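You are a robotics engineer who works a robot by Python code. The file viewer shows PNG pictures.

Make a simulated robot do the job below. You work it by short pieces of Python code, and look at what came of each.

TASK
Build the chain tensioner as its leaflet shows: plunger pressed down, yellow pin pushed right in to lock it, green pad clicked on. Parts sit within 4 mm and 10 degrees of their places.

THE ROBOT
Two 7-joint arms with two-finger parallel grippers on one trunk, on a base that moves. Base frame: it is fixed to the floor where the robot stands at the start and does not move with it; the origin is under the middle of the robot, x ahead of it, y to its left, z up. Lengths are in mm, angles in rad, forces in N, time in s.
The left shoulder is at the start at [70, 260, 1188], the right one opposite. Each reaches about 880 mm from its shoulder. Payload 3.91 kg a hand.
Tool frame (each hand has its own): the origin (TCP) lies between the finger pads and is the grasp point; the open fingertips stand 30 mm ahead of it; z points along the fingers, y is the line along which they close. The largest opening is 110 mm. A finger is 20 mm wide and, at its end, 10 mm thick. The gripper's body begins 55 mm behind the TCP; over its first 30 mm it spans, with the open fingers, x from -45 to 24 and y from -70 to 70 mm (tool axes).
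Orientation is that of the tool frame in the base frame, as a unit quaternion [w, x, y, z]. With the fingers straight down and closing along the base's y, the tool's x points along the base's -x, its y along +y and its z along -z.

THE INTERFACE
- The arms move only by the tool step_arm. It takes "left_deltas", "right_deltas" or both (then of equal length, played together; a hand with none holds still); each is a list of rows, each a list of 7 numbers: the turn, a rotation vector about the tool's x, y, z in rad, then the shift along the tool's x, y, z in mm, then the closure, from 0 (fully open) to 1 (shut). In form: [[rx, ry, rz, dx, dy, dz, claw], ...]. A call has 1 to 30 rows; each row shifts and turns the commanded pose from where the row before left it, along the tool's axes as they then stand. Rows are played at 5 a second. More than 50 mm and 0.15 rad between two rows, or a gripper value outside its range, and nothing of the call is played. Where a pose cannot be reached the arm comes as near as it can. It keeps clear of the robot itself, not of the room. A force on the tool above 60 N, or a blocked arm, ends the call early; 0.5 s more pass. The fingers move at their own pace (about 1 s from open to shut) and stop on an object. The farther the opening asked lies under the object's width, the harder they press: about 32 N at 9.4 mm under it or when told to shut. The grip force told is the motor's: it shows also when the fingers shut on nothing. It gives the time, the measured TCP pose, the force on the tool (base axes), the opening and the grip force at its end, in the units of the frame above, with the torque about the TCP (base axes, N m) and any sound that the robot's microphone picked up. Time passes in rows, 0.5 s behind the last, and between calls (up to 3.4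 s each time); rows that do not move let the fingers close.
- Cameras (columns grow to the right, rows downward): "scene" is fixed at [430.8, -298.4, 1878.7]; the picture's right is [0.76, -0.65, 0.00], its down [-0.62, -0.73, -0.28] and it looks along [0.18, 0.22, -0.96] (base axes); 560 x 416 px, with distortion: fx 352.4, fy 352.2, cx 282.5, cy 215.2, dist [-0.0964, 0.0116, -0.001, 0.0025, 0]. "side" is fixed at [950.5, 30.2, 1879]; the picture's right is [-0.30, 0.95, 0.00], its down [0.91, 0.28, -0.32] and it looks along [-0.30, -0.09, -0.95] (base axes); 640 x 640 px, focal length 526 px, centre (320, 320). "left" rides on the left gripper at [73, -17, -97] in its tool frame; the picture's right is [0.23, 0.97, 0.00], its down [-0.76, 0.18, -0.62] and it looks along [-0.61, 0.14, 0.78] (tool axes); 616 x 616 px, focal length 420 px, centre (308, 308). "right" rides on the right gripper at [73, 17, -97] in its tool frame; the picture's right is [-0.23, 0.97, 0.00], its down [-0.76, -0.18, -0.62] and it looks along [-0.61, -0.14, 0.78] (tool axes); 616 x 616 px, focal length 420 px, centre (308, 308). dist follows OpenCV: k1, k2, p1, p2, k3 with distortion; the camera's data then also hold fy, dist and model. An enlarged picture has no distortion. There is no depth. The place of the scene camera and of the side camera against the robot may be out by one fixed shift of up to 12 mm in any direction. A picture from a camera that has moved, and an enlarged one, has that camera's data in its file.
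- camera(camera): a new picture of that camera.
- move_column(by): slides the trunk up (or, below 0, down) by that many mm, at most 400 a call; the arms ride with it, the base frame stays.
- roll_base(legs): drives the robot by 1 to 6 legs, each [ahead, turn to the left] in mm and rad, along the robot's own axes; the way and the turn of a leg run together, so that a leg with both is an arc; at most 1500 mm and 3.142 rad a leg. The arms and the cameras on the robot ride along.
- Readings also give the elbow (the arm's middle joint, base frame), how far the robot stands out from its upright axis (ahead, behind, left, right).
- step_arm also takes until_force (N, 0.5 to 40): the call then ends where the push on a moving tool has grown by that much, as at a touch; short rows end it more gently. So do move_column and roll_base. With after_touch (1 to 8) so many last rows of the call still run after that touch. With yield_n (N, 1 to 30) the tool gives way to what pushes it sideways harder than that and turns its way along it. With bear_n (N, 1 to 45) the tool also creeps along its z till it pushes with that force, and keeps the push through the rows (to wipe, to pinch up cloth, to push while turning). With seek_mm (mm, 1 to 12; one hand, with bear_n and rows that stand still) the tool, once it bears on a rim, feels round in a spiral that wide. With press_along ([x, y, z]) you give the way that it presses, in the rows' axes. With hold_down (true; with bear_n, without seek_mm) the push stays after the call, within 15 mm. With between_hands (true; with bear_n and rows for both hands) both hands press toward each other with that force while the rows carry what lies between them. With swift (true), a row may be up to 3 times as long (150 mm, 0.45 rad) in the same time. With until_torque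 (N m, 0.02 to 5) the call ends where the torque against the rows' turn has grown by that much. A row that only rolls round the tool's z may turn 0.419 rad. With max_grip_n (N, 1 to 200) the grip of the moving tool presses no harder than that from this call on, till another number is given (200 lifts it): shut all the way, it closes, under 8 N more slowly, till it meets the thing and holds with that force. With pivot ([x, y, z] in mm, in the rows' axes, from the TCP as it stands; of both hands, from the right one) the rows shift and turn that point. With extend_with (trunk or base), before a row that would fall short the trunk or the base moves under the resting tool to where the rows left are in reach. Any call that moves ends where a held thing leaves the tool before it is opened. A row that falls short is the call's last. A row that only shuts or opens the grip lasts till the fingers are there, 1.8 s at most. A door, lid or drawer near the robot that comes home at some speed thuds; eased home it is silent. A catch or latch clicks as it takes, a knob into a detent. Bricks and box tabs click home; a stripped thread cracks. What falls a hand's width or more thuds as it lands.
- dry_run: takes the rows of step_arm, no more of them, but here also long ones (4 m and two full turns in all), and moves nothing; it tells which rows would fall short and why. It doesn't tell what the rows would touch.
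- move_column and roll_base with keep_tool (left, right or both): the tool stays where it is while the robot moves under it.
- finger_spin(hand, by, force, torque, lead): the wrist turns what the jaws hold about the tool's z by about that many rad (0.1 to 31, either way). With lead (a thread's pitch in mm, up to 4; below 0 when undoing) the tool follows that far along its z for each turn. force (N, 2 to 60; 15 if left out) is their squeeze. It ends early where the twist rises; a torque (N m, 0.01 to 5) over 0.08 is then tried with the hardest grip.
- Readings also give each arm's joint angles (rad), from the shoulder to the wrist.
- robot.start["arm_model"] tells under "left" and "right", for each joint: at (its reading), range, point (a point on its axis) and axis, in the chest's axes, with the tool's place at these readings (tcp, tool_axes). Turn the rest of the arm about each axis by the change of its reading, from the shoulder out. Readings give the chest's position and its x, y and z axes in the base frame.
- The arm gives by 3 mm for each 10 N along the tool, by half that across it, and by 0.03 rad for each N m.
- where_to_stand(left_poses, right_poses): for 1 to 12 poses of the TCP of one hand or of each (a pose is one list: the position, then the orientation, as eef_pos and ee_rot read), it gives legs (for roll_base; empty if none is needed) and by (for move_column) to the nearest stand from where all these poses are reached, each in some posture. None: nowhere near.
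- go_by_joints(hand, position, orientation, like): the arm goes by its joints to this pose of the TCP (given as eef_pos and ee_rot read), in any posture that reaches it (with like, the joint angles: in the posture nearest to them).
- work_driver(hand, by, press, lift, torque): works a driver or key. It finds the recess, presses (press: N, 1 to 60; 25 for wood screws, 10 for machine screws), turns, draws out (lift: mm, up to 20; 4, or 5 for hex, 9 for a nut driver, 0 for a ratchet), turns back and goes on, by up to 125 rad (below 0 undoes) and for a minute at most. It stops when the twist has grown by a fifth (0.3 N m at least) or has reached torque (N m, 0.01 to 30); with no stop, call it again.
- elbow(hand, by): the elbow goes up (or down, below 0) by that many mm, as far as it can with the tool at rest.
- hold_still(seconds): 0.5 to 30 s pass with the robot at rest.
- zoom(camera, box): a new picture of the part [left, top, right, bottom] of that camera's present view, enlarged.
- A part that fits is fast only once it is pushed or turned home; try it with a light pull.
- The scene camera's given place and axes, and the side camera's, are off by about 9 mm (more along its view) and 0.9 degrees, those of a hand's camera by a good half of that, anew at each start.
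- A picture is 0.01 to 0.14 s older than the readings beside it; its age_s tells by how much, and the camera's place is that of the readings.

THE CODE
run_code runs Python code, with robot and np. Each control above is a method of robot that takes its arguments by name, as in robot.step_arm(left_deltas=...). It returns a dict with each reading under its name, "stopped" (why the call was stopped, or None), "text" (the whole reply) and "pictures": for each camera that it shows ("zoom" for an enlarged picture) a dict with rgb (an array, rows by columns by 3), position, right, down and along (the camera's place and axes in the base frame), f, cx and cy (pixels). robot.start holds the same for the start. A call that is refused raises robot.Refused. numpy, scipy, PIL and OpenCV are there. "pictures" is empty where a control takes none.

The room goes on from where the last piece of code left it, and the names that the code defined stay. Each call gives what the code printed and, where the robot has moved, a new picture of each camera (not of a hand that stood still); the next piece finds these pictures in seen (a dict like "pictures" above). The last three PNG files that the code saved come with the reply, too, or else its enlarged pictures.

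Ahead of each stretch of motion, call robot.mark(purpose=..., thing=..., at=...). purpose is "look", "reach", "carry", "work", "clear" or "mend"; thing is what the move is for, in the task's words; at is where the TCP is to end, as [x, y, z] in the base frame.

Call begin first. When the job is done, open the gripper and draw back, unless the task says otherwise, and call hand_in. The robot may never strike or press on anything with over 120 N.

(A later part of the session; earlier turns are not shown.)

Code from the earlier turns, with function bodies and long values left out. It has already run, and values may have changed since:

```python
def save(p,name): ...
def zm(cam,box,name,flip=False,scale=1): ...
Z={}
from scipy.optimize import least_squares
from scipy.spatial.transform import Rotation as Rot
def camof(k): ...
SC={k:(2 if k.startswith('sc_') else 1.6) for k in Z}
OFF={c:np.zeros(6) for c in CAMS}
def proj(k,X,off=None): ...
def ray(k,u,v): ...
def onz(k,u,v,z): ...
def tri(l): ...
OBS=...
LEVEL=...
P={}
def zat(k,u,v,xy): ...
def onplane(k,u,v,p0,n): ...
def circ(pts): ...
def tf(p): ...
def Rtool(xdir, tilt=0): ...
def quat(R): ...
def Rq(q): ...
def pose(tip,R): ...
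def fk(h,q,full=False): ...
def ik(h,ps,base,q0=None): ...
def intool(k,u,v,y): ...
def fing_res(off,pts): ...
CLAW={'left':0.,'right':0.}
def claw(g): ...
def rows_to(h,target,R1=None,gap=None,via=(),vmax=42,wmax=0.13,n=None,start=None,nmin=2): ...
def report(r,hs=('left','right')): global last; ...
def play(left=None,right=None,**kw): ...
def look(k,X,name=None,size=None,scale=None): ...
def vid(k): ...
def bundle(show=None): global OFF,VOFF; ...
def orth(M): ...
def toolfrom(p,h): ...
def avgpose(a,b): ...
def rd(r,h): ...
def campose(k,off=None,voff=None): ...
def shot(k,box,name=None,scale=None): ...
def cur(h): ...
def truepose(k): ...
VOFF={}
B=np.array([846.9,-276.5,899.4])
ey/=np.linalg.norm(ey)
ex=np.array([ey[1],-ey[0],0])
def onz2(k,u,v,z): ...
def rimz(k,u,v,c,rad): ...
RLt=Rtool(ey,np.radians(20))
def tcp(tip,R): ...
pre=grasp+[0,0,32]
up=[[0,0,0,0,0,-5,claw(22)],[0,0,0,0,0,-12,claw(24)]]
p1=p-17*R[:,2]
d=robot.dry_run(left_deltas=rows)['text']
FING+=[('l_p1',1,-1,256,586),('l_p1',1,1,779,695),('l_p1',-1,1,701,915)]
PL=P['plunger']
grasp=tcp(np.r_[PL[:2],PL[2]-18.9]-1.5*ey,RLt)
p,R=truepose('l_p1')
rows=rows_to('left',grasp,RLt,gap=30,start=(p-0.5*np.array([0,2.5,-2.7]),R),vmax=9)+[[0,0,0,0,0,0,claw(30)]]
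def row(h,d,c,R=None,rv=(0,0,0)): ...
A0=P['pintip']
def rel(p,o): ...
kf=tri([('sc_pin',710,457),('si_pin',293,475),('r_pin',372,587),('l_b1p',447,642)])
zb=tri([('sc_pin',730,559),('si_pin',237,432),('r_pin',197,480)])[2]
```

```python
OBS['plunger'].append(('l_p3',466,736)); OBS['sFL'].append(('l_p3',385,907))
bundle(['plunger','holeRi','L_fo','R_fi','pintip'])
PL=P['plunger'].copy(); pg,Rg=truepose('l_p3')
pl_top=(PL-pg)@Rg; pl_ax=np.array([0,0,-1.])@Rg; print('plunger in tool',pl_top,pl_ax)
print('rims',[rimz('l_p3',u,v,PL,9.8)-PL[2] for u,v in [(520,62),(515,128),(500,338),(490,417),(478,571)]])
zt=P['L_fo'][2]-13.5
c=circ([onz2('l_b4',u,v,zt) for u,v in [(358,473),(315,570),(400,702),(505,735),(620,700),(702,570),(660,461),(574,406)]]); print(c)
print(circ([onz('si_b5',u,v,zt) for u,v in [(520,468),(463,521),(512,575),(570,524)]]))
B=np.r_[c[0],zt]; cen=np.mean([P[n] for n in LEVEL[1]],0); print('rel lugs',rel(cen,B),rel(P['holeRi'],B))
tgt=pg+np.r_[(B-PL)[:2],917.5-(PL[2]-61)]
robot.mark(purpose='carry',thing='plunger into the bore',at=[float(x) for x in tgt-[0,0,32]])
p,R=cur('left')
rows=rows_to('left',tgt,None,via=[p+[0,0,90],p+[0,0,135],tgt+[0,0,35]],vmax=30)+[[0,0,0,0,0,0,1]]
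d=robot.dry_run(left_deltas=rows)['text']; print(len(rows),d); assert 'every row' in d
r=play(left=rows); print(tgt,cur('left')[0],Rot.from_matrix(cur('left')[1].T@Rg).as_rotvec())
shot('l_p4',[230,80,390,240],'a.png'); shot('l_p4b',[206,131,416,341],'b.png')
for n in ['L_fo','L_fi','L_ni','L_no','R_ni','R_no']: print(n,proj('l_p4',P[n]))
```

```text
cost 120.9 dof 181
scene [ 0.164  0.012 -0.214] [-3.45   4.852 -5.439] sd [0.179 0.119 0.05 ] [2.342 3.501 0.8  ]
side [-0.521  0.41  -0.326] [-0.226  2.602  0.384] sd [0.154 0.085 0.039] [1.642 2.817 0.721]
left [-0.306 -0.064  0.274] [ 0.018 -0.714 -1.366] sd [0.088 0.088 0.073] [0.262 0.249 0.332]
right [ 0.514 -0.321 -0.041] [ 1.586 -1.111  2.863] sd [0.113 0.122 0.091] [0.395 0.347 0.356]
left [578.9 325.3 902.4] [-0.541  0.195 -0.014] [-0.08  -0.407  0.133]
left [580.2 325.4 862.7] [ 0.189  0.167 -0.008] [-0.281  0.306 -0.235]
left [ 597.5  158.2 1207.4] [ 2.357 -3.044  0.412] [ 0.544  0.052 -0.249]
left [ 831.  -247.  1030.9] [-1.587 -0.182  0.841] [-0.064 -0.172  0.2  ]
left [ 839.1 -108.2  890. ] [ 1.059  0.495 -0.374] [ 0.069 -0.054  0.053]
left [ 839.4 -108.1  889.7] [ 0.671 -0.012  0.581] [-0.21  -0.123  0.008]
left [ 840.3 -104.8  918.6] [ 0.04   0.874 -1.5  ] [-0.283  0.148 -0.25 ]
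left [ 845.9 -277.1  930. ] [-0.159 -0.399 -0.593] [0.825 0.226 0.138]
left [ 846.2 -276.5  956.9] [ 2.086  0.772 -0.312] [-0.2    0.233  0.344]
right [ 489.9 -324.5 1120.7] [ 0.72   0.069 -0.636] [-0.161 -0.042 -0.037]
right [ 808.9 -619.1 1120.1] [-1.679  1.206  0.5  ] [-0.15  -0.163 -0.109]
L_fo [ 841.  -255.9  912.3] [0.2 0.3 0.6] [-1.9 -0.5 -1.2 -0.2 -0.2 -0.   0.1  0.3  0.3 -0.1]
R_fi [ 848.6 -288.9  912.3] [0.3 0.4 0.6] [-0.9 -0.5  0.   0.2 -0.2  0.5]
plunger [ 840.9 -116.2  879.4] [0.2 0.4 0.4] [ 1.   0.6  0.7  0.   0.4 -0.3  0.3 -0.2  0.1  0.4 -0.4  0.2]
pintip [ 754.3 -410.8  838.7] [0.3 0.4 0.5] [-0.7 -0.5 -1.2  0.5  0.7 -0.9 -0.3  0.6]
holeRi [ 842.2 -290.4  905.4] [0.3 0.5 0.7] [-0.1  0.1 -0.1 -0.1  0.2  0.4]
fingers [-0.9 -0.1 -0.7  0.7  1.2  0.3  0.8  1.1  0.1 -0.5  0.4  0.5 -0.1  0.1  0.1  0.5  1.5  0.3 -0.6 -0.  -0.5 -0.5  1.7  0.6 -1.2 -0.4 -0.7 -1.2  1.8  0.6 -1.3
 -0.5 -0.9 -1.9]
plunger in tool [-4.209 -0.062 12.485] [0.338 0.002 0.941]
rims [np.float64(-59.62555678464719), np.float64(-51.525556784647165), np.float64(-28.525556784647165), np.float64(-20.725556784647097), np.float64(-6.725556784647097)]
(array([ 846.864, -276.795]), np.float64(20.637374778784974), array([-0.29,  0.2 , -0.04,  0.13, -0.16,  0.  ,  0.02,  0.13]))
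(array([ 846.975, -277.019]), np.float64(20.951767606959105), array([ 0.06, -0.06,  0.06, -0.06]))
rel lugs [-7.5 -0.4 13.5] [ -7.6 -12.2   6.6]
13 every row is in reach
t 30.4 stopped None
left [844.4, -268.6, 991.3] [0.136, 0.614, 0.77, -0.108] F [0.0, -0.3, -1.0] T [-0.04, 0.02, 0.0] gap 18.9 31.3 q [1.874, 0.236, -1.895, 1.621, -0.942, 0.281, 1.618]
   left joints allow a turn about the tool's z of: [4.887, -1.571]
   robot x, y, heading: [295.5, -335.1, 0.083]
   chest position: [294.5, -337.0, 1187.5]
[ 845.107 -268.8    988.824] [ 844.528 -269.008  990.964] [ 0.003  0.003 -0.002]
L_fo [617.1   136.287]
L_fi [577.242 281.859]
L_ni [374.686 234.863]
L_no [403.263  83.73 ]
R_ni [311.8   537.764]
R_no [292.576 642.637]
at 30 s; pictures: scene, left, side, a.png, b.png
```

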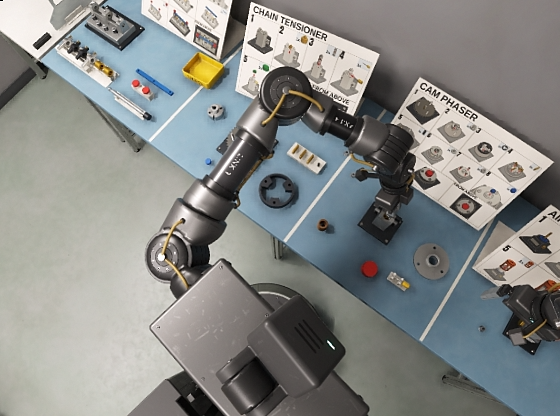

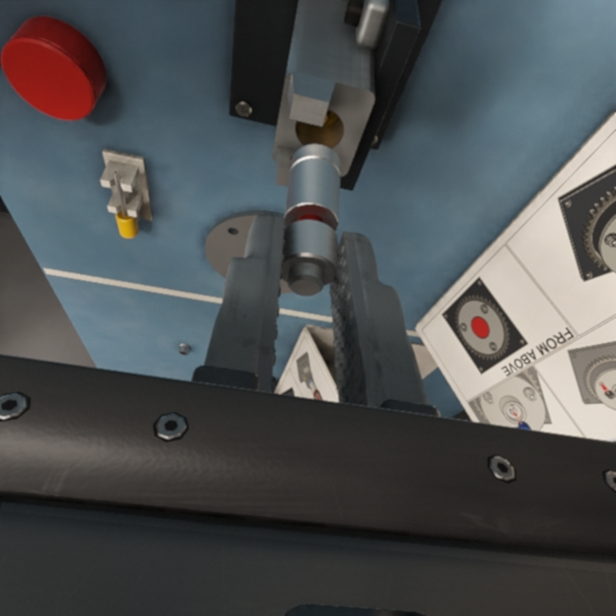

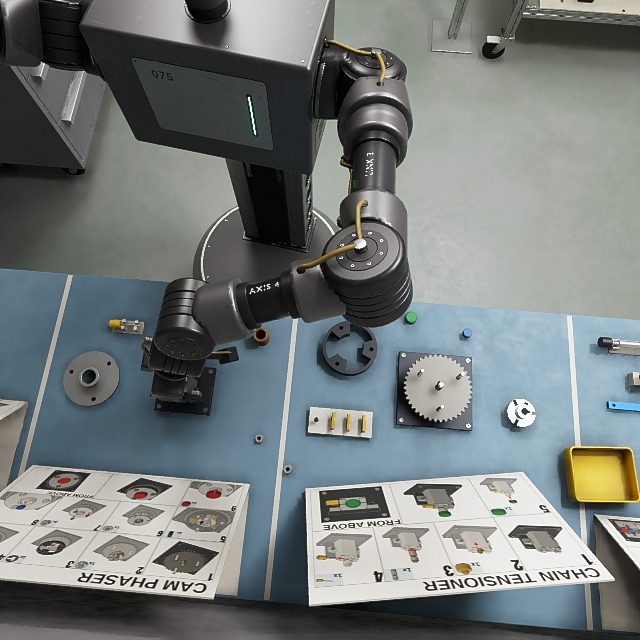

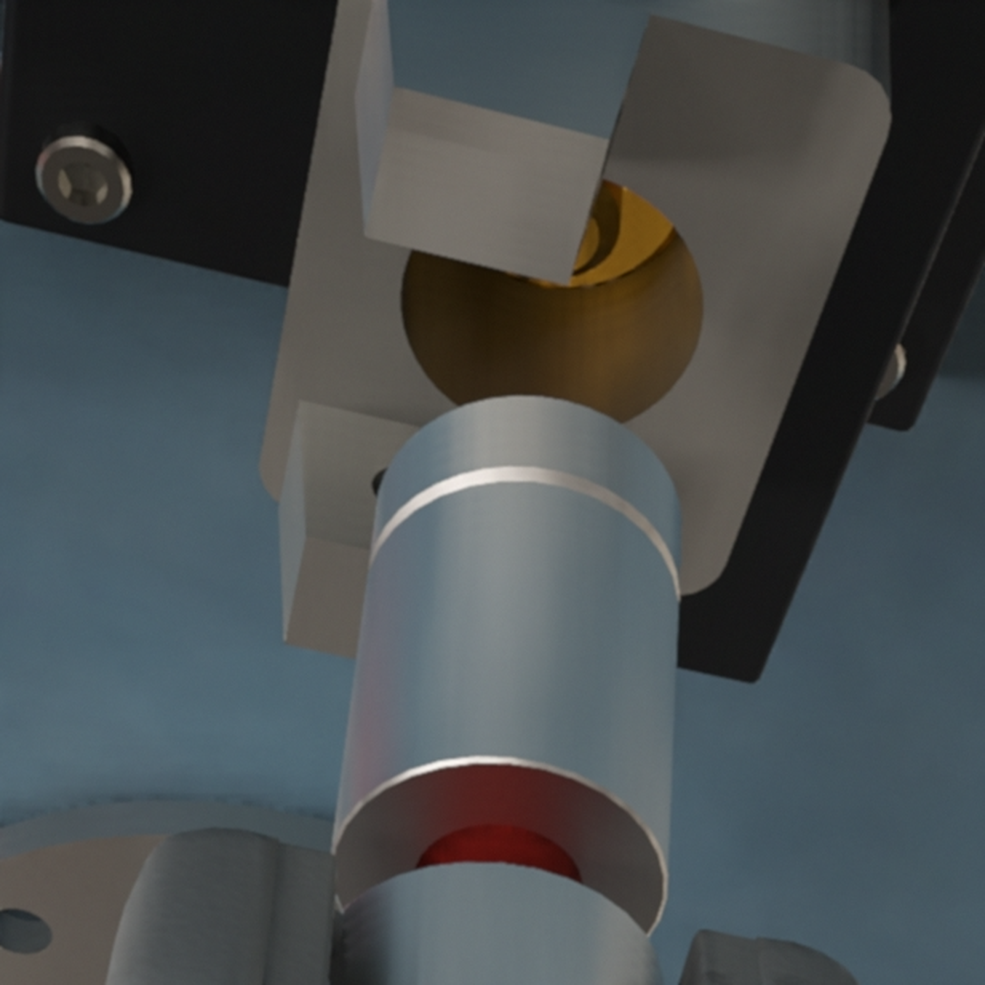

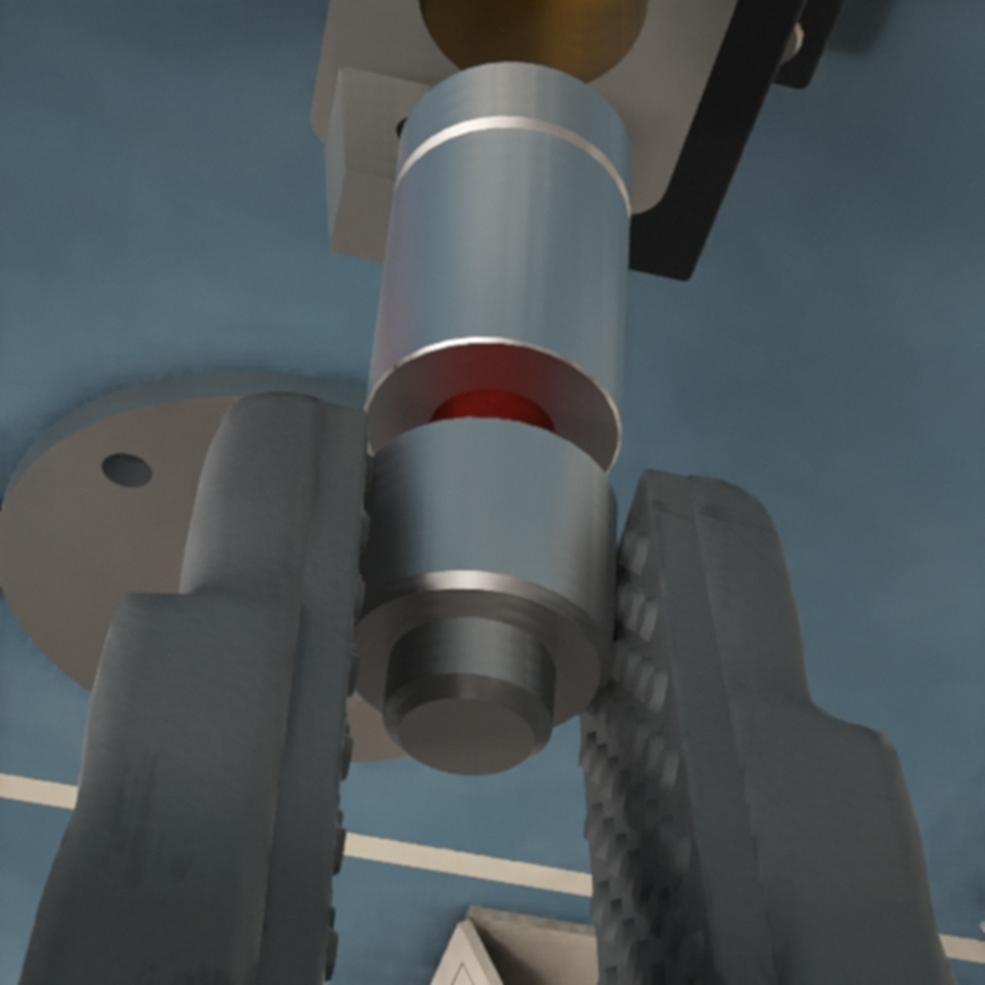

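```python
for n,o in {'L_fo':(609,140),'L_fi':(569,285),'L_ni':(366,237),'L_no':(395,87),'R_ni':(305,536),'R_no':(285,641),'sNR':(84,184)}.items(): OBS[n].append(('l_p4',)+o)
OBS['cover'].append(('l_p4b',127,470))
bundle(['plunger','holeRi','L_fo','R_fi','pintip'])
PL=P['plunger'].copy(); pg,Rg=truepose('l_p3'); pl_top=(PL-pg)@Rg; pl_ax=np.array([0,0,-1.])@Rg
zt=P['L_fo'][2]-13.5
c=circ([onz2('l_p4',u,v,zt) for u,v in [(411,250),(401,298),(456,404),(622,422),(703,307),(674,228),(604,179)]]); print(c)
p,R=truepose('l_p4'); bot=p+R@(pl_top+60.3*pl_ax); B=np.r_[c[0],zt]; print('bottom',bot,rel(bot,B))
dl=B+[0,0,3.5]-bot
r=play(left=[row('left',dl*w,1,R) for w in (.15,.3,.28,.17,.1,0)])
shot('l_p5',[230,80,390,240],'a.png')
for n in ['L_fo','L_fi','L_ni','L_no','R_ni','R_no','sNR']: print(n,proj('l_p5',P[n]))
p,R=cur('left'); print(rel(p+R@(pl_top+60.3*pl_ax),B))
```

```text
cost 128.3 dof 197
scene [ 0.252  0.017 -0.215] [-3.494  6.629 -5.353] sd [0.169 0.118 0.049] [2.321 3.278 0.769]
side [-0.492  0.441 -0.318] [-0.867  3.118  0.31 ] sd [0.138 0.083 0.038] [1.592 2.514 0.703]
left [-0.331 -0.045  0.293] [-0.042 -0.765 -1.477] sd [0.084 0.084 0.07 ] [0.253 0.24  0.323]
right [ 0.541 -0.325 -0.026] [ 1.577 -1.038  2.858] sd [0.112 0.122 0.09 ] [0.394 0.345 0.355]
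left [578.9 325.3 902.4] [-0.453  0.211 -0.053] [-0.066 -0.394  0.112]
left [580.2 325.4 862.7] [ 0.201  0.145 -0.009] [-0.247  0.327 -0.24 ]
left [ 597.5  158.2 1207.4] [ 2.025 -2.859  0.274] [ 0.541 -0.007 -0.262]
left [ 831.  -247.  1030.9] [-1.396 -0.151  0.457] [-0.152 -0.285  0.14 ]
left [ 839.1 -108.2  890. ] [ 1.034  0.547 -0.494] [ 0.042 -0.064  0.054]
left [ 839.4 -108.1  889.7] [0.644 0.041 0.461] [-0.237 -0.133  0.009]
left [ 840.3 -104.8  918.6] [ 0.053  0.969 -1.63 ] [-0.311  0.119 -0.235]
left [ 844.5 -269.   991. ] [-0.301 -0.668  1.021] [0.221 0.44  0.086]
left [ 845.9 -277.1  930. ] [-0.042 -0.353 -0.588] [0.782 0.142 0.089]
left [ 846.2 -276.5  956.9] [ 1.92   0.805 -0.393] [-0.26   0.155  0.365]
right [ 489.9 -324.5 1120.7] [ 1.075 -0.081 -0.906] [-0.133 -0.093  0.008]
right [ 808.9 -619.1 1120.1] [-2.041  1.378  0.556] [-0.17 -0.2  -0.13]
L_fo [ 841.  -256.1  912.1] [0.2 0.3 0.5] [-1.8 -0.5 -1.3 -0.1 -0.1 -0.   0.1  0.4  0.3  0.  -0.2 -0.3]
R_fi [ 848.6 -289.1  912. ] [0.3 0.4 0.5] [-0.7 -0.5 -0.2  0.3 -0.2  0.3]
plunger [ 840.9 -116.3  879.4] [0.2 0.3 0.4] [ 1.   0.6  0.7 -0.   0.5 -0.3  0.3 -0.2  0.1  0.4 -0.4  0.2]
pintip [ 754.2 -410.9  838.7] [0.3 0.4 0.5] [-0.7 -0.6 -1.2  0.5  0.6 -0.8 -0.3  0.6]
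holeRi [ 842.1 -290.5  905.3] [0.3 0.4 0.7] [-0.1  0.  -0.1 -0.2  0.2  0.3]
fingers [-0.8 -0.  -0.6  0.7  1.   0.2  0.7  1.   0.2 -0.5  0.5  0.6 -0.1 -0.   0.2  0.4  1.6  0.4 -0.6 -0.  -0.5 -0.5  1.7  0.7 -1.2 -0.4 -0.7 -1.2  1.9  0.7 -1.3
 -0.5 -1.  -1.9]
(array([ 846.681, -276.957]), np.float64(20.967662524422273), array([ 0.02, -0.01,  0.01, -0.04,  0.06, -0.01, -0.03]))
bottom [ 846.844 -276.855  920.386] [ 0.2  0.1 21.8]
t 31.6 stopped None
left [843.5, -267.6, 973.7] [0.136, 0.614, 0.77, -0.108] F [-0.5, -0.2, -1.1] T [0.01, 0.03, 0.02] gap 18.9 31.6 q [1.84, 0.237, -1.904, 1.627, -0.929, 0.246, 1.609]
   left joints allow a turn about the tool's z of: [4.887, -1.571]
   robot x, y, heading: [295.5, -335.1, 0.083]
   chest position: [294.5, -337.2, 1187.5]
L_fo [610.358 349.331]
L_fi [568.409 491.43 ]
L_ni [354.102 443.792]
L_no [383.487 296.004]
R_ni [290.834 734.938]
R_no [270.886 835.913]
sNR [ 66.865 312.422]
[-1.   0.7  3.3]
at 32 s; pictures: scene, left, side, a.png
```

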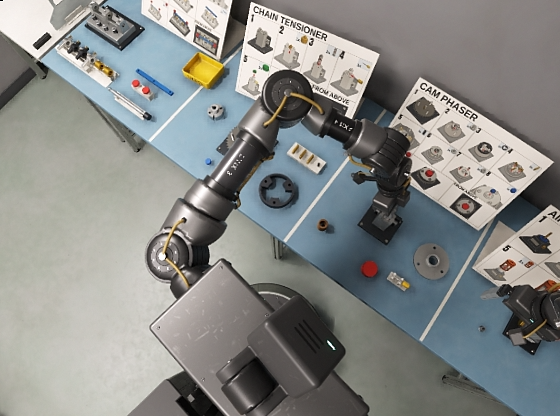

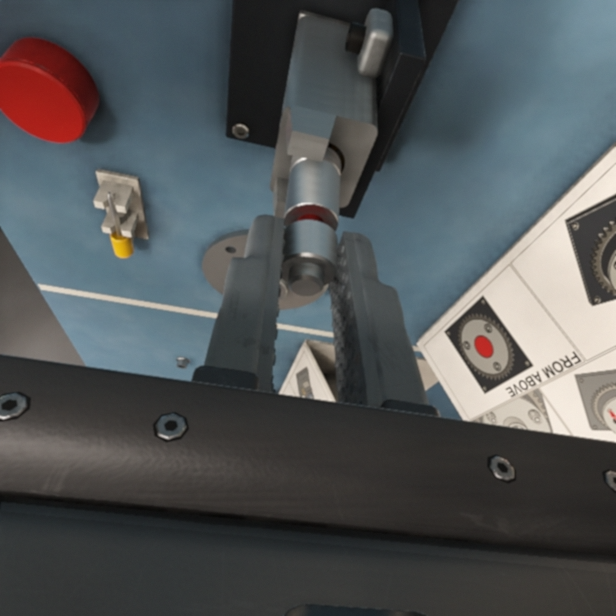

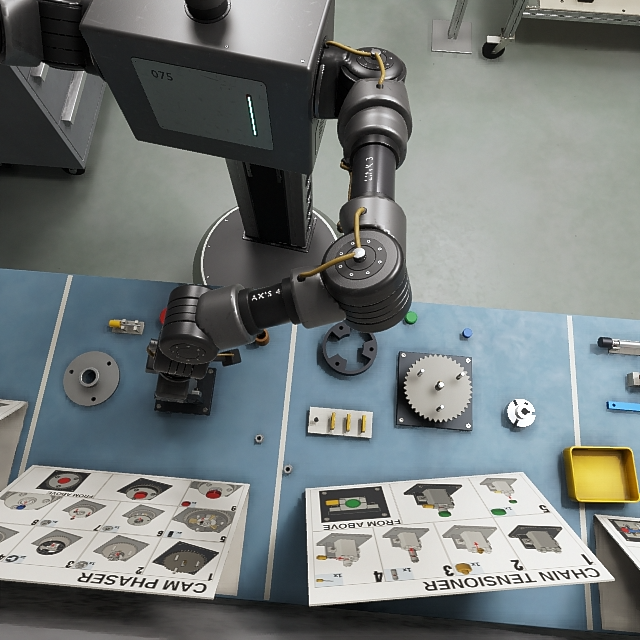

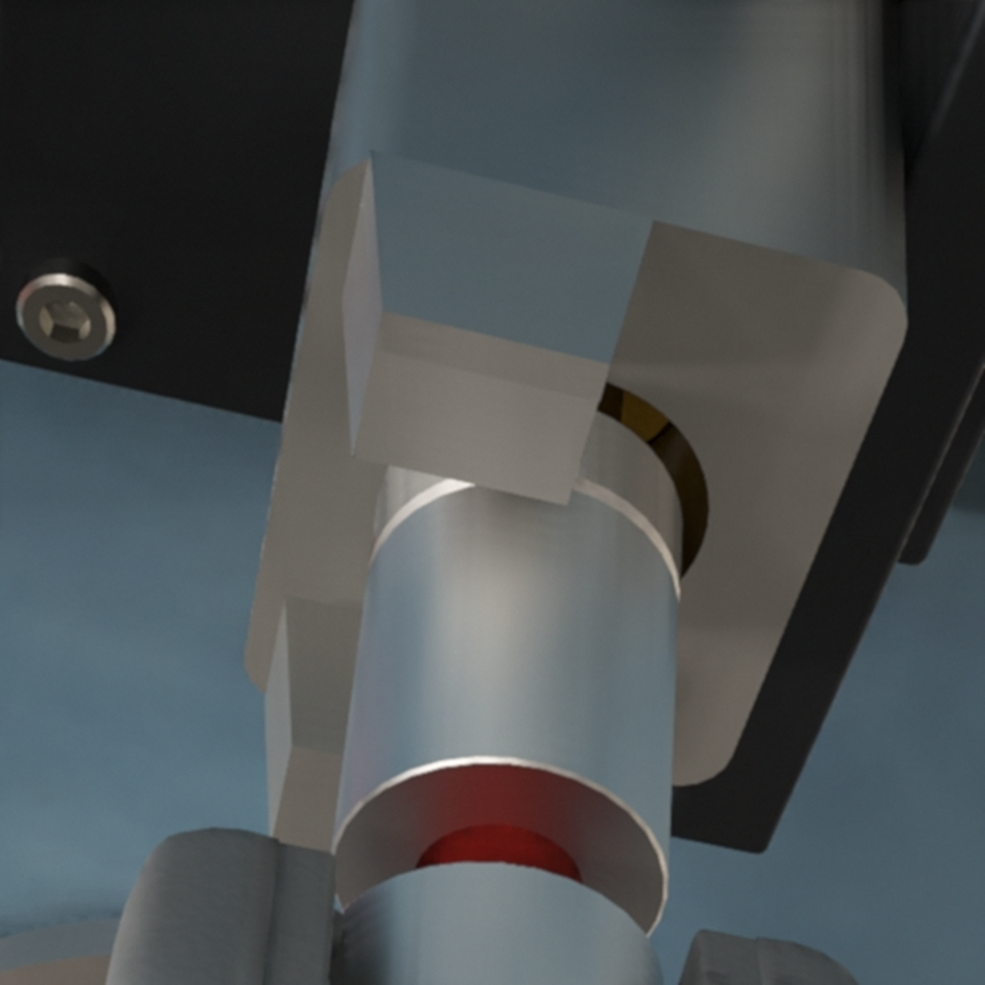

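```python
for n,o in {'L_fo':(610,363),'L_fi':(568,505),'L_ni':(354,455),'L_no':(383,309),'R_ni':(291,744),'sNR':(66,321)}.items(): OBS[n].append(('l_p5',)+o)
def locate(k,keys=None):
    keys=keys or [k]; obs=[(n,o) for n in OBS for o in OBS[n] if o[0] in keys and n in P]
    def res(w):
        r=list(w[:3]/0.002)+list(w[3:]/0.5)
        for n,(kk,u,v) in obs:
            C,R=campose(kk,OFF,{vid(kk):w}); p=Z[kk]; q=(P[n]-C)@R
            r+=list(((p['f']*q[:2]/q[2]+[p['cx'],p['cy']])*SC[kk]-[u,v])/np.hypot(1.2,0.1*p['f']*SC[kk]/q[2]))
        return r
    s=least_squares(res,np.zeros(6),x_scale='jac'); VOFF[vid(k)]=s.x; print('loc',s.x[:3]*1000,s.x[3:],np.round(s.fun[6:],1)); return truepose(k)
p,R=locate('l_p5'); bot=p+R@(pl_top+60.3*pl_ax); print(rel(bot,B))
lat=(B-bot)*[1,1,0]
rows=[row('left',lat*.7+[0,0,-0.6],1,R),row('left',lat*.3+[0,0,-1],1,R)]+[row('left',[0,0,-1.2],1,R)]*3+[row('left',[0,0,-2],1,R)]*10
r=play(left=rows,until_force=4)
shot('l_p6',[230,130,390,290],'a.png')
p,R=cur('left'); print(rel(p+R@(pl_top+60.3*pl_ax),B))
```

```text
loc [ 0.66  -0.118  0.538] [-0.252  0.485 -0.35 ] [ 0.3 -0.2 -0.1 -0.4 -0.1 -0.8 -0.   0.4  0.2  0.  -0.2  0.6]
[-1.1  1.3  3. ]
t 35.5 stopped stopped in row 15 (left hand): the force on the tool changed by as much as was asked; the commanded pose now lies on the row's line, as far along as the tool got
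left [844.1, -268.7, 949.3] [0.137, 0.614, 0.77, -0.107] F [0.8, -0.1, 3.0] T [-0.02, 0.0, -0.02] gap 18.9 32.1 q [1.794, 0.232, -1.916, 1.611, -0.913, 0.209, 1.588]
   left joints allow a turn about the tool's z of: [4.887, -1.571]
   robot x, y, heading: [295.5, -335.1, 0.083]
   chest position: [294.1, -337.1, 1187.5]
   stopped in row 15 (left hand): the force on the tool changed by as much as was asked; the commanded pose now lies on the row's line, as far along as the tool got
[ -0.2   0.1 -20.4]
at 36 s; pictures: scene, left, side, a.png
```

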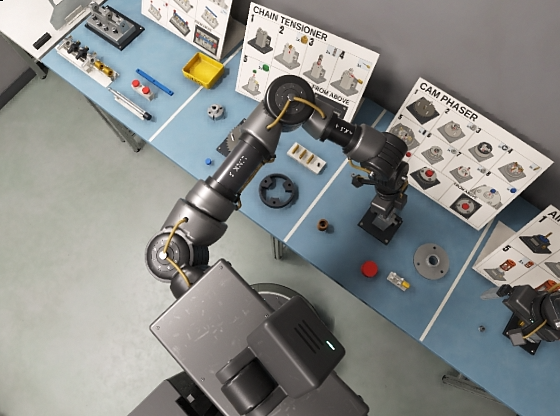

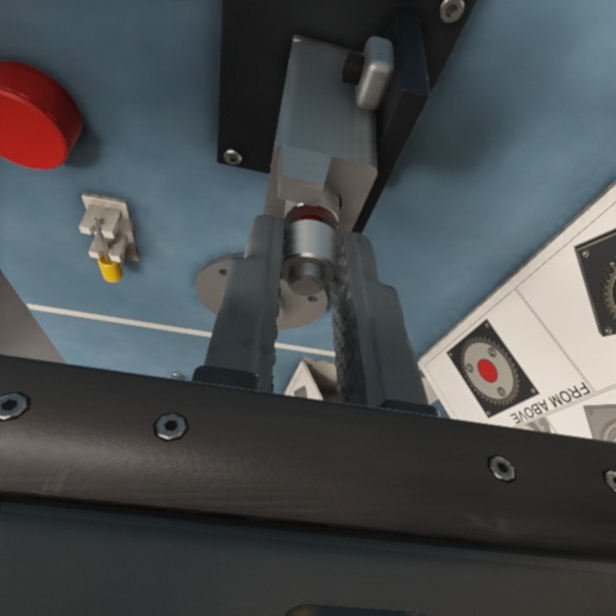

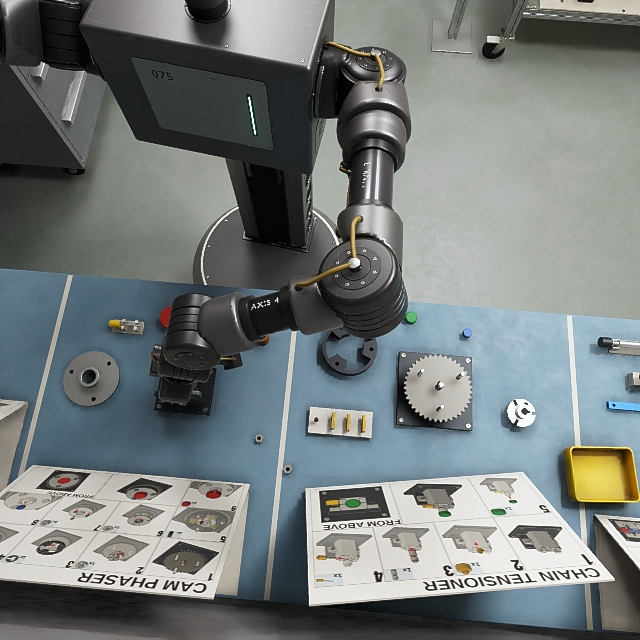

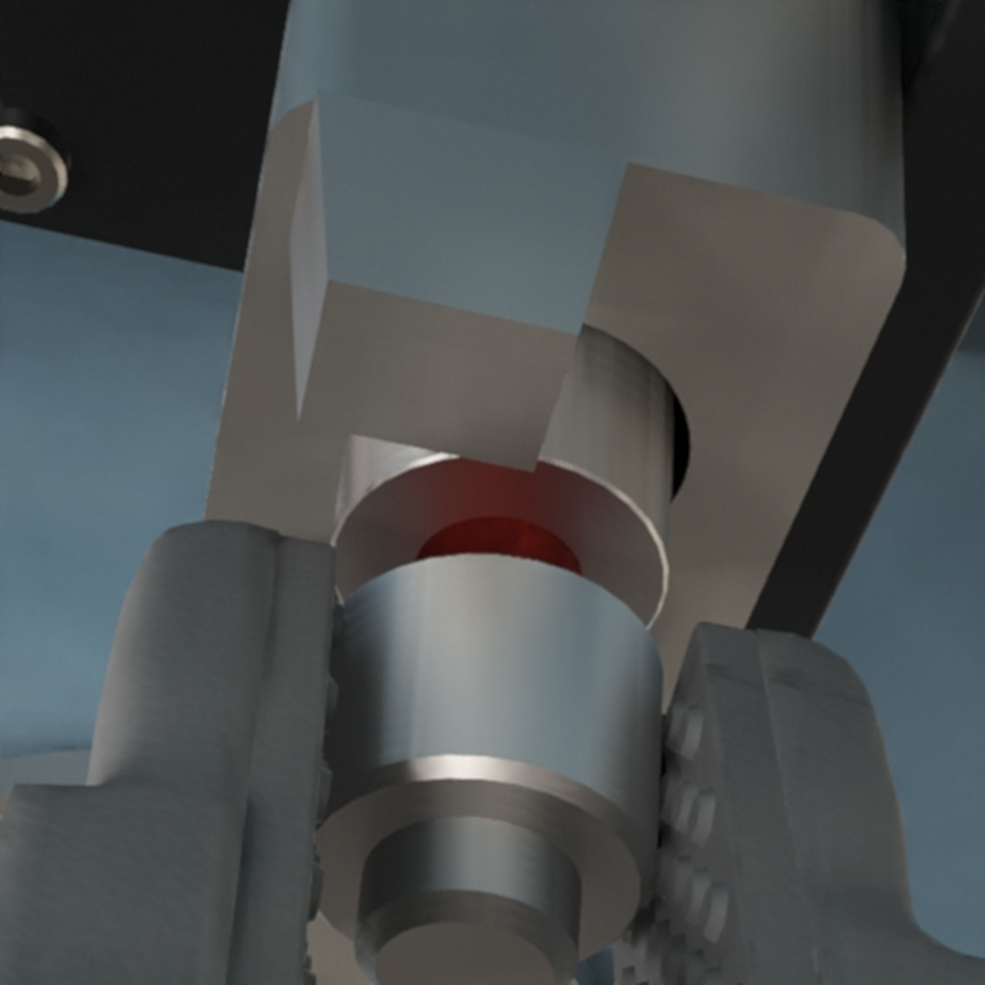

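```python
A0=P['pintip'].copy(); RR=Rtool(-ey,np.radians(40))
graspR=tcp(A0-54*ey-[0,0,5],RR); preR=graspR-32*RR[:,2]
robot.mark(purpose='reach',thing='yellow pin',at=[float(x) for x in graspR])
rows=rows_to('right',preR,RR,gap=34,via=[preR-90*RR[:,2]+[0,0,30]])+[[0,0,0,0,0,0,claw(34)]]
d=robot.dry_run(right_deltas=rows)['text']; print(len(rows),d); assert 'every row' in d
r=play(right=rows); print(preR,cur('right')[0],Rot.from_matrix(cur('right')[1].T@RR).as_rotvec()); print(r['left_eef_pos'],r['left_ft_force'])
look('r_k1',A0-45*ey+[0,0,8],'a.png',size=190)
for n in ['pintip','post1','post2','post3','post4']: print(n,proj('r_k1',P[n]))
```

```text
18 every row is in reach
t 39.5 stopped None
right [774.5, -503.2, 879.1] [-0.211, 0.735, -0.587, -0.267] F [0.2, -0.3, -0.2] T [0.03, -0.01, 0.02] gap 32.7 0.1 q [1.7, 0.845, -2.168, 1.913, -0.517, 0.353, 0.962]
   right joints allow a turn about the tool's z of: [2.094, -4.014]
   robot x, y, heading: [295.5, -335.1, 0.083]
   chest position: [294.0, -337.3, 1187.2]
[ 774.993 -502.406  881.153] [ 774.901 -502.881  878.892] [ 0.001 -0.004 -0.002]
[845.7, -268.0, 948.8] [-1.2, 0.0, 2.8]
r_k1 [221, 162, 190] pred [490. 494.]
pintip [550.59  558.699]
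post1 [617.503 553.128]
post2 [471.497 584.025]
post3 [584.562 466.064]
post4 [419.075 501.931]
at 40 s; pictures: scene, right, side, a.png
```

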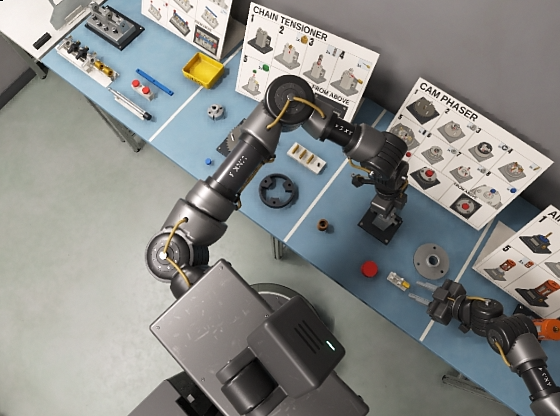

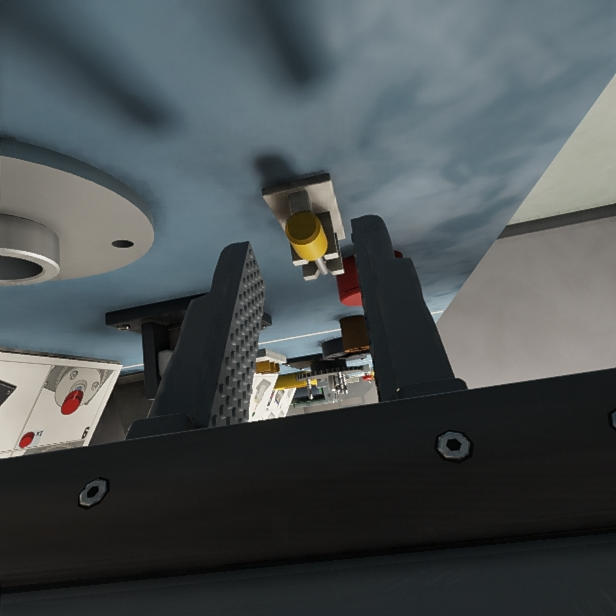

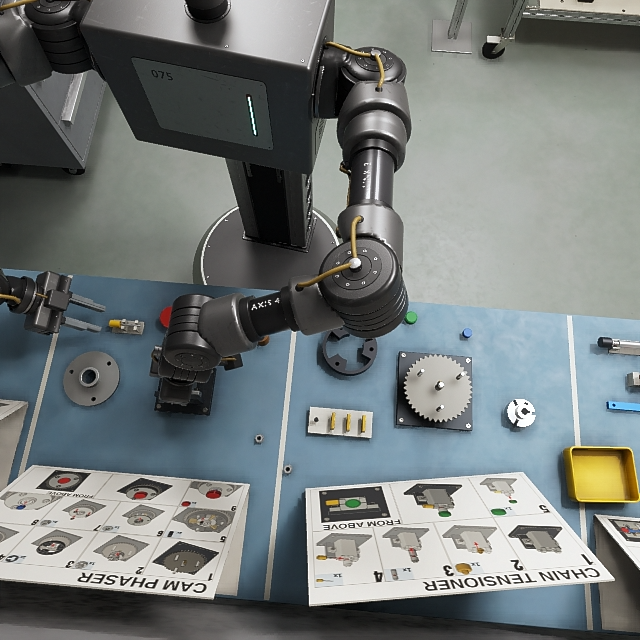

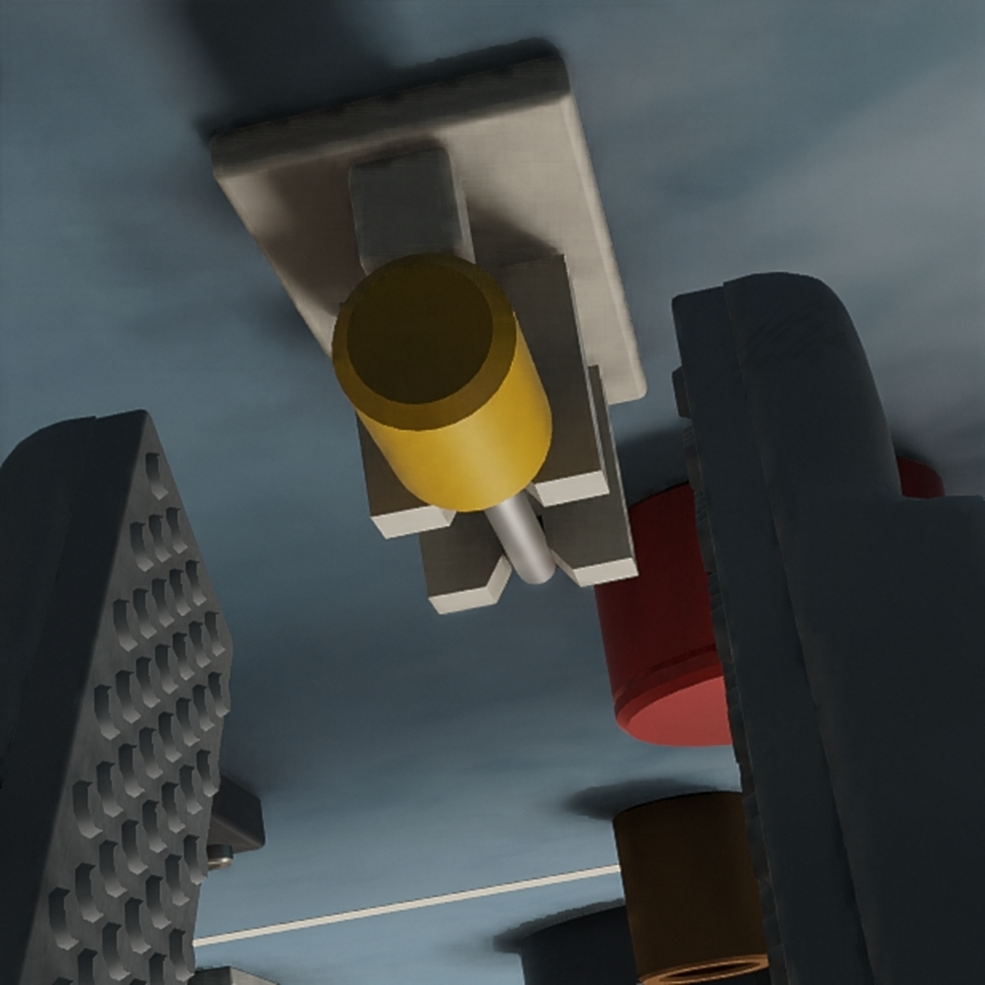

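```python
for n,o in {'post1':(606,573),'post2':(464,600),'post3':(572,488),'post4':(411,522)}.items(): OBS[n].append(('r_k1',)+o)
FING+=[('r_k1',1,-1,147,408),('r_k1',-1,-1,235,648),('r_k1',1,1,670,297)]
bundle(['pintip','post3','post4','holeRi','R_fo'])
A0=P['pintip'].copy()
pd=(P['post1']+P['post2']-P['post3']-P['post4']); print('pin dir',np.degrees(np.arctan2(-pd[0],pd[1])), np.degrees(np.arctan2(-ey[0],ey[1])))
def ray2(k,u,v):
    C,Rc=campose(k,OFF,VOFF); q=Z[k]; d=Rc@np.array([(u/SC[k]-q['cx'])/q['f'],(v/SC[k]-q['cy'])/q['f'],1]); return C,d/np.linalg.norm(d)
def onplane2(k,u,v,p0,n):
    C,d=ray2(k,u,v); return C+d*((np.array(p0)-C)@n)/(d@n)
kr=onplane2('r_k1',420,328,A0-66*ey,ey); print('knob rear',rel(kr,A0))
kc=kr+12*ey
graspR=tcp(kc-[0,0,5],RR)
p,R=truepose('r_k1')
rows=rows_to('right',graspR,RR,gap=24,start=(p-0.5*np.array([0,-0.5,-2.3]),R),vmax=9)+[[0,0,0,0,0,0,claw(24)]]
r=play(right=rows); print(graspR,cur('right')[0],Rot.from_matrix(cur('right')[1].T@RR).as_rotvec())
shot('r_k2',[221,172,411,362],'a.png')
for n in ['pintip','post1','post2','post3','post4']: print(n,proj('r_k2',P[n]))
look('si_k2',kc,'b.png')
```

```text
cost 151.8 dof 223
scene [ 0.306 -0.022 -0.25 ] [-2.79   7.326 -5.133] sd [0.163 0.117 0.046] [2.302 3.167 0.742]
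side [-0.522  0.455 -0.338] [-0.924  2.493  0.248] sd [0.127 0.081 0.035] [1.57  2.326 0.683]
left [-0.356 -0.012  0.297] [-0.113 -0.758 -1.872] sd [0.082 0.079 0.069] [0.243 0.237 0.294]
right [ 0.512 -0.227 -0.037] [ 1.412 -1.203  2.99 ] sd [0.106 0.11  0.088] [0.333 0.308 0.337]
left [578.9 325.3 902.4] [-0.789  0.153 -0.181] [-0.103 -0.454  0.191]
left [580.2 325.4 862.7] [ 0.141  0.148 -0.005] [-0.253  0.235 -0.188]
left [ 597.5  158.2 1207.4] [ 2.023 -2.971  0.282] [ 0.561 -0.023 -0.25 ]
left [ 831.  -247.  1030.9] [-1.161  0.006  0.543] [-0.12  -0.171  0.232]
left [ 839.1 -108.2  890. ] [ 0.691  0.416 -0.454] [ 0.107 -0.116  0.176]
left [ 839.4 -108.1  889.7] [ 0.301 -0.091  0.502] [-0.172 -0.185  0.131]
left [ 840.3 -104.8  918.6] [-0.282  0.825 -1.598] [-0.259  0.065 -0.141]
left [ 843.6 -268.2  972.6] [ 0.896 -0.08   0.346] [-0.12   0.386 -0.28 ]
left [ 844.5 -269.   991. ] [-0.261 -0.745  0.86 ] [0.327 0.38  0.153]
left [ 845.9 -277.1  930. ] [-0.014 -0.421 -0.647] [0.887 0.218 0.105]
left [ 846.2 -276.5  956.9] [ 2.396  0.907 -0.287] [-0.181  0.264  0.448]
right [ 489.9 -324.5 1120.7] [-0.002 -0.476 -0.902] [ 0.072 -0.108 -0.003]
right [ 774.9 -502.9  878.9] [-1.094  0.133  1.125] [-0.616 -0.381 -0.503]
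right [ 808.9 -619.1 1120.1] [-1.086  0.945  0.423] [-0.119 -0.102 -0.076]
R_fo [ 851.  -298.3  912.6] [0.3 0.4 0.4] [-0.4 -0.1 -0.4  0. ]
pintip [ 754.3 -410.4  839.4] [0.3 0.4 0.4] [-0.6 -0.6 -1.3  0.5  0.6 -0.9 -0.3  0.6]
post3 [ 755.1 -446.1  843.1] [0.3 0.4 0.3] [ 0.2 -0.4 -0.5  0.1  0.7  0.5  0.1  0.2  0.9 -0.5]
post4 [ 769.1 -442.7  843.2] [0.3 0.4 0.3] [ 0.  -0.   1.5  0.1 -1.5  0.3  0.1 -0.6 -0.5  0. ]
holeRi [ 842.1 -290.2  905.8] [0.2 0.4 0.6] [-0.1  0.  -0.1 -0.2  0.2  0.3]
fingers [-0.3  0.1 -0.2  0.7  0.5  0.2  0.2  0.8 -0.4 -0.3 -0.1  0.8 -0.2  0.3 -0.   0.8  1.6  0.4 -0.8 -0.  -0.7 -0.7  1.8  0.7 -1.4 -0.4 -0.9 -1.4  2.   0.7 -1.6
 -0.5 -1.1 -2.1  0.9 -0.5  0.7  0.2 -1.5  0.2]
pin dir 12.990577337539996 12.817209302758751
knob rear [ -0.3 -66.    0.6]
t 41.4 stopped None
right [767.6, -480.2, 857.5] [-0.215, 0.734, -0.586, -0.268] F [-0.7, 0.4, -1.0] T [-0.01, -0.03, -0.01] gap 22.8 0.0 q [1.63, 0.796, -2.15, 1.904, -0.478, 0.295, 0.969]
   right joints allow a turn about the tool's z of: [2.094, -4.014]
   robot x, y, heading: [295.5, -335.1, 0.083]
   chest position: [294.1, -337.2, 1187.3]
[ 770.308 -481.897  857.933] [ 768.221 -480.137  857.347] [-0.001  0.004 -0.   ]
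pintip [532.459 667.95 ]
post1 [607.982 673.661]
post2 [441.762 704.778]
post3 [568.609 601.451]
post4 [376.703 639.418]
si_k2 [61, 270, 106] pred [518. 517.]
at 41 s; pictures: scene, right, side, a.png, b.png
```

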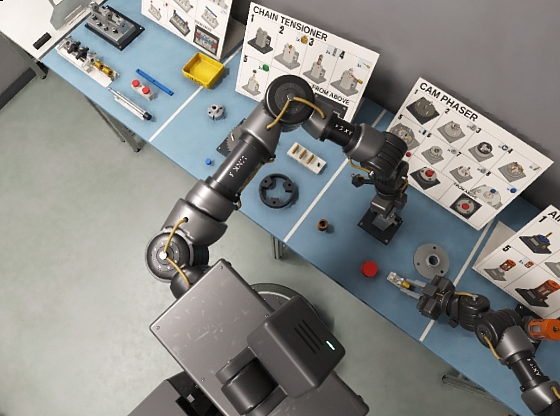

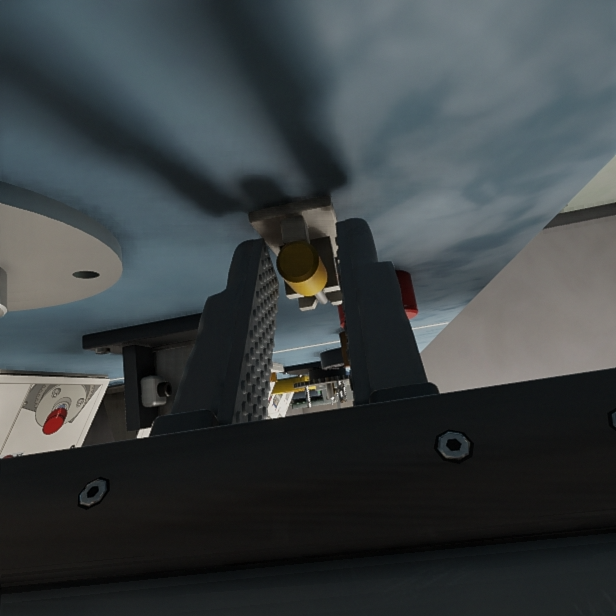

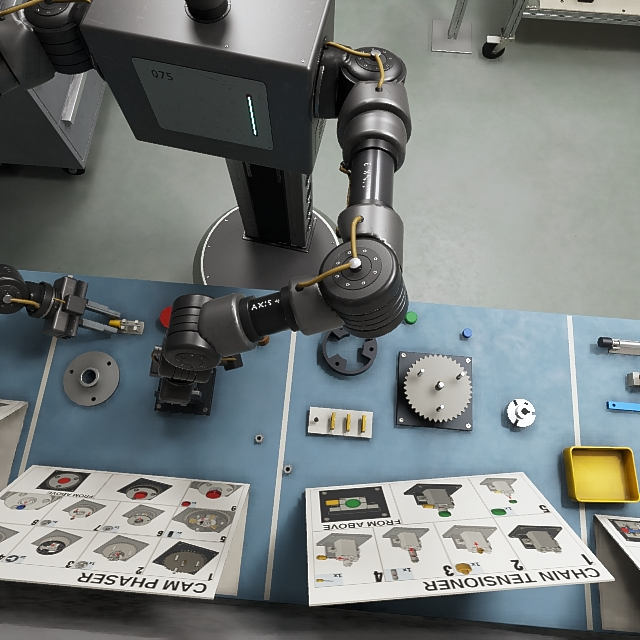

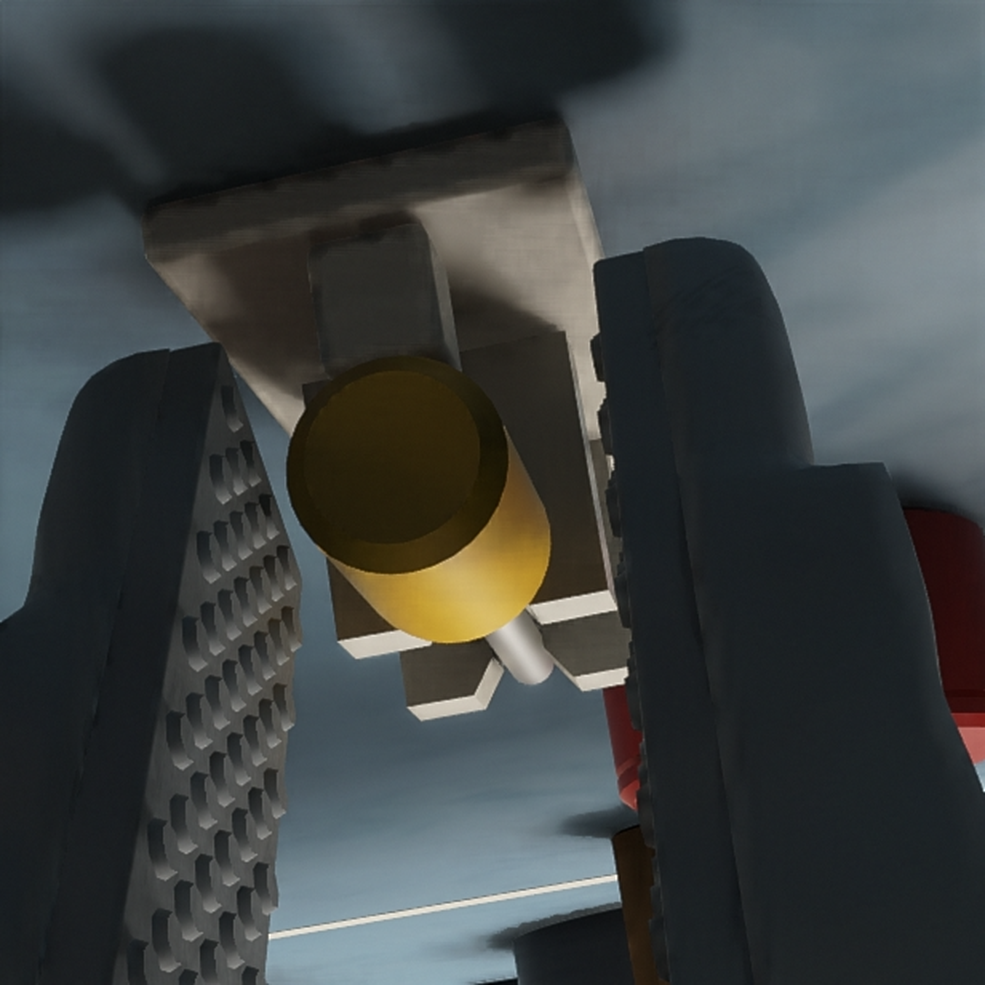

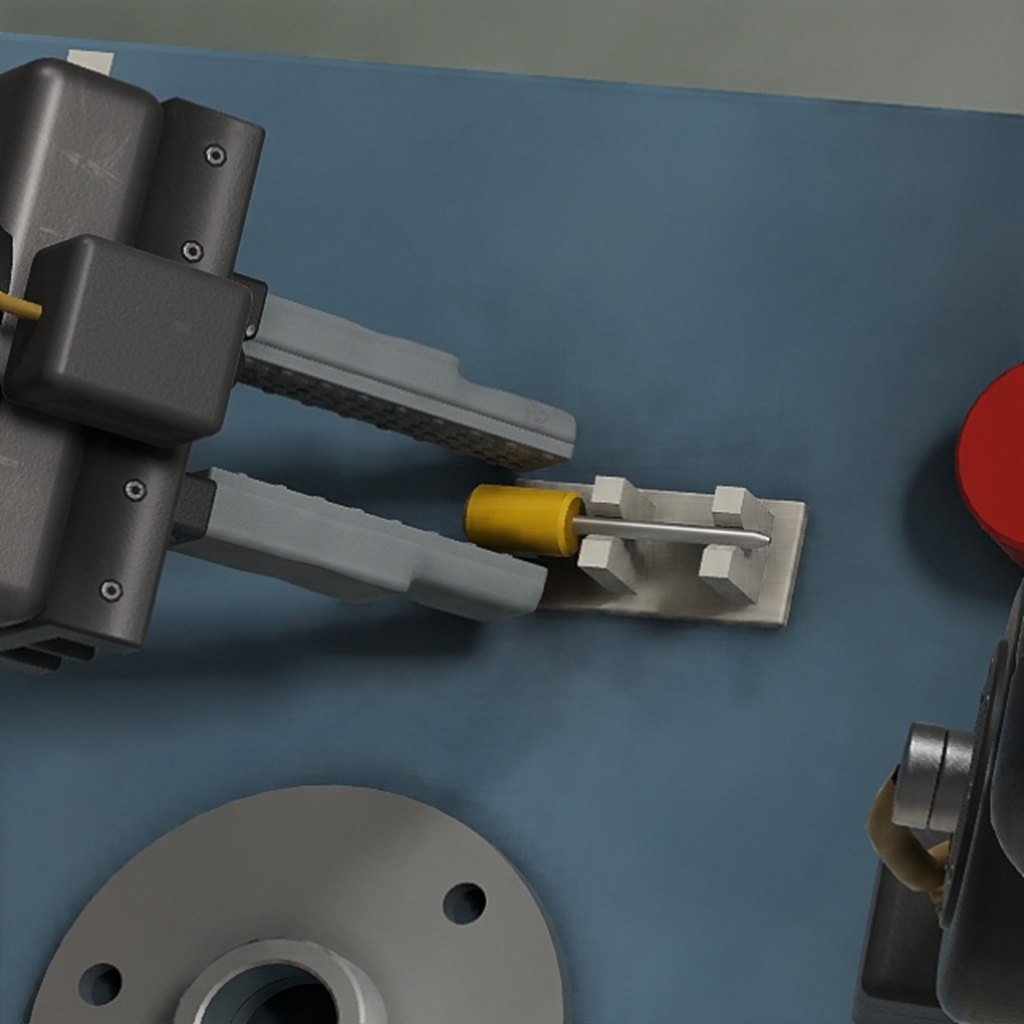

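```python
OBS['post2'].append(('r_k2',447,708)); OBS['post3'].append(('r_k2',574,607))
p,R=locate('r_k2'); d=graspR-p; print(rel(graspR,p))
r=play(right=[row('right',d*.6,claw(21),R),row('right',d*.4,claw(18.5),R),[0,0,0,0,0,0,claw(18.5)]])
print(rel(cur('right')[0],graspR))
shot('r_k3',[221,172,411,362],'a.png'); shot('si_k3',[61,270,167,376],'b.png')
```

```text
loc [ 0.037 -0.226 -0.382] [ 0.336 -0.107 -0.364] [-0.3  0.4  0.  -0.5]
[ 1.3 -2.   1. ]
t 42.1 stopped None
right [771.3, -481.6, 857.9] [-0.215, 0.734, -0.586, -0.268] F [0.4, 0.3, 0.8] T [-0.02, 0.02, 0.0] gap 18.4 0.2 q [1.632, 0.798, -2.15, 1.897, -0.482, 0.302, 0.965]
   right joints allow a turn about the tool's z of: [2.094, -4.014]
   robot x, y, heading: [295.5, -335.1, 0.083]
   chest position: [294.1, -337.2, 1187.3]
[1.1 0.1 0.6]
at 42 s; pictures: scene, right, side, a.png, b.png
```

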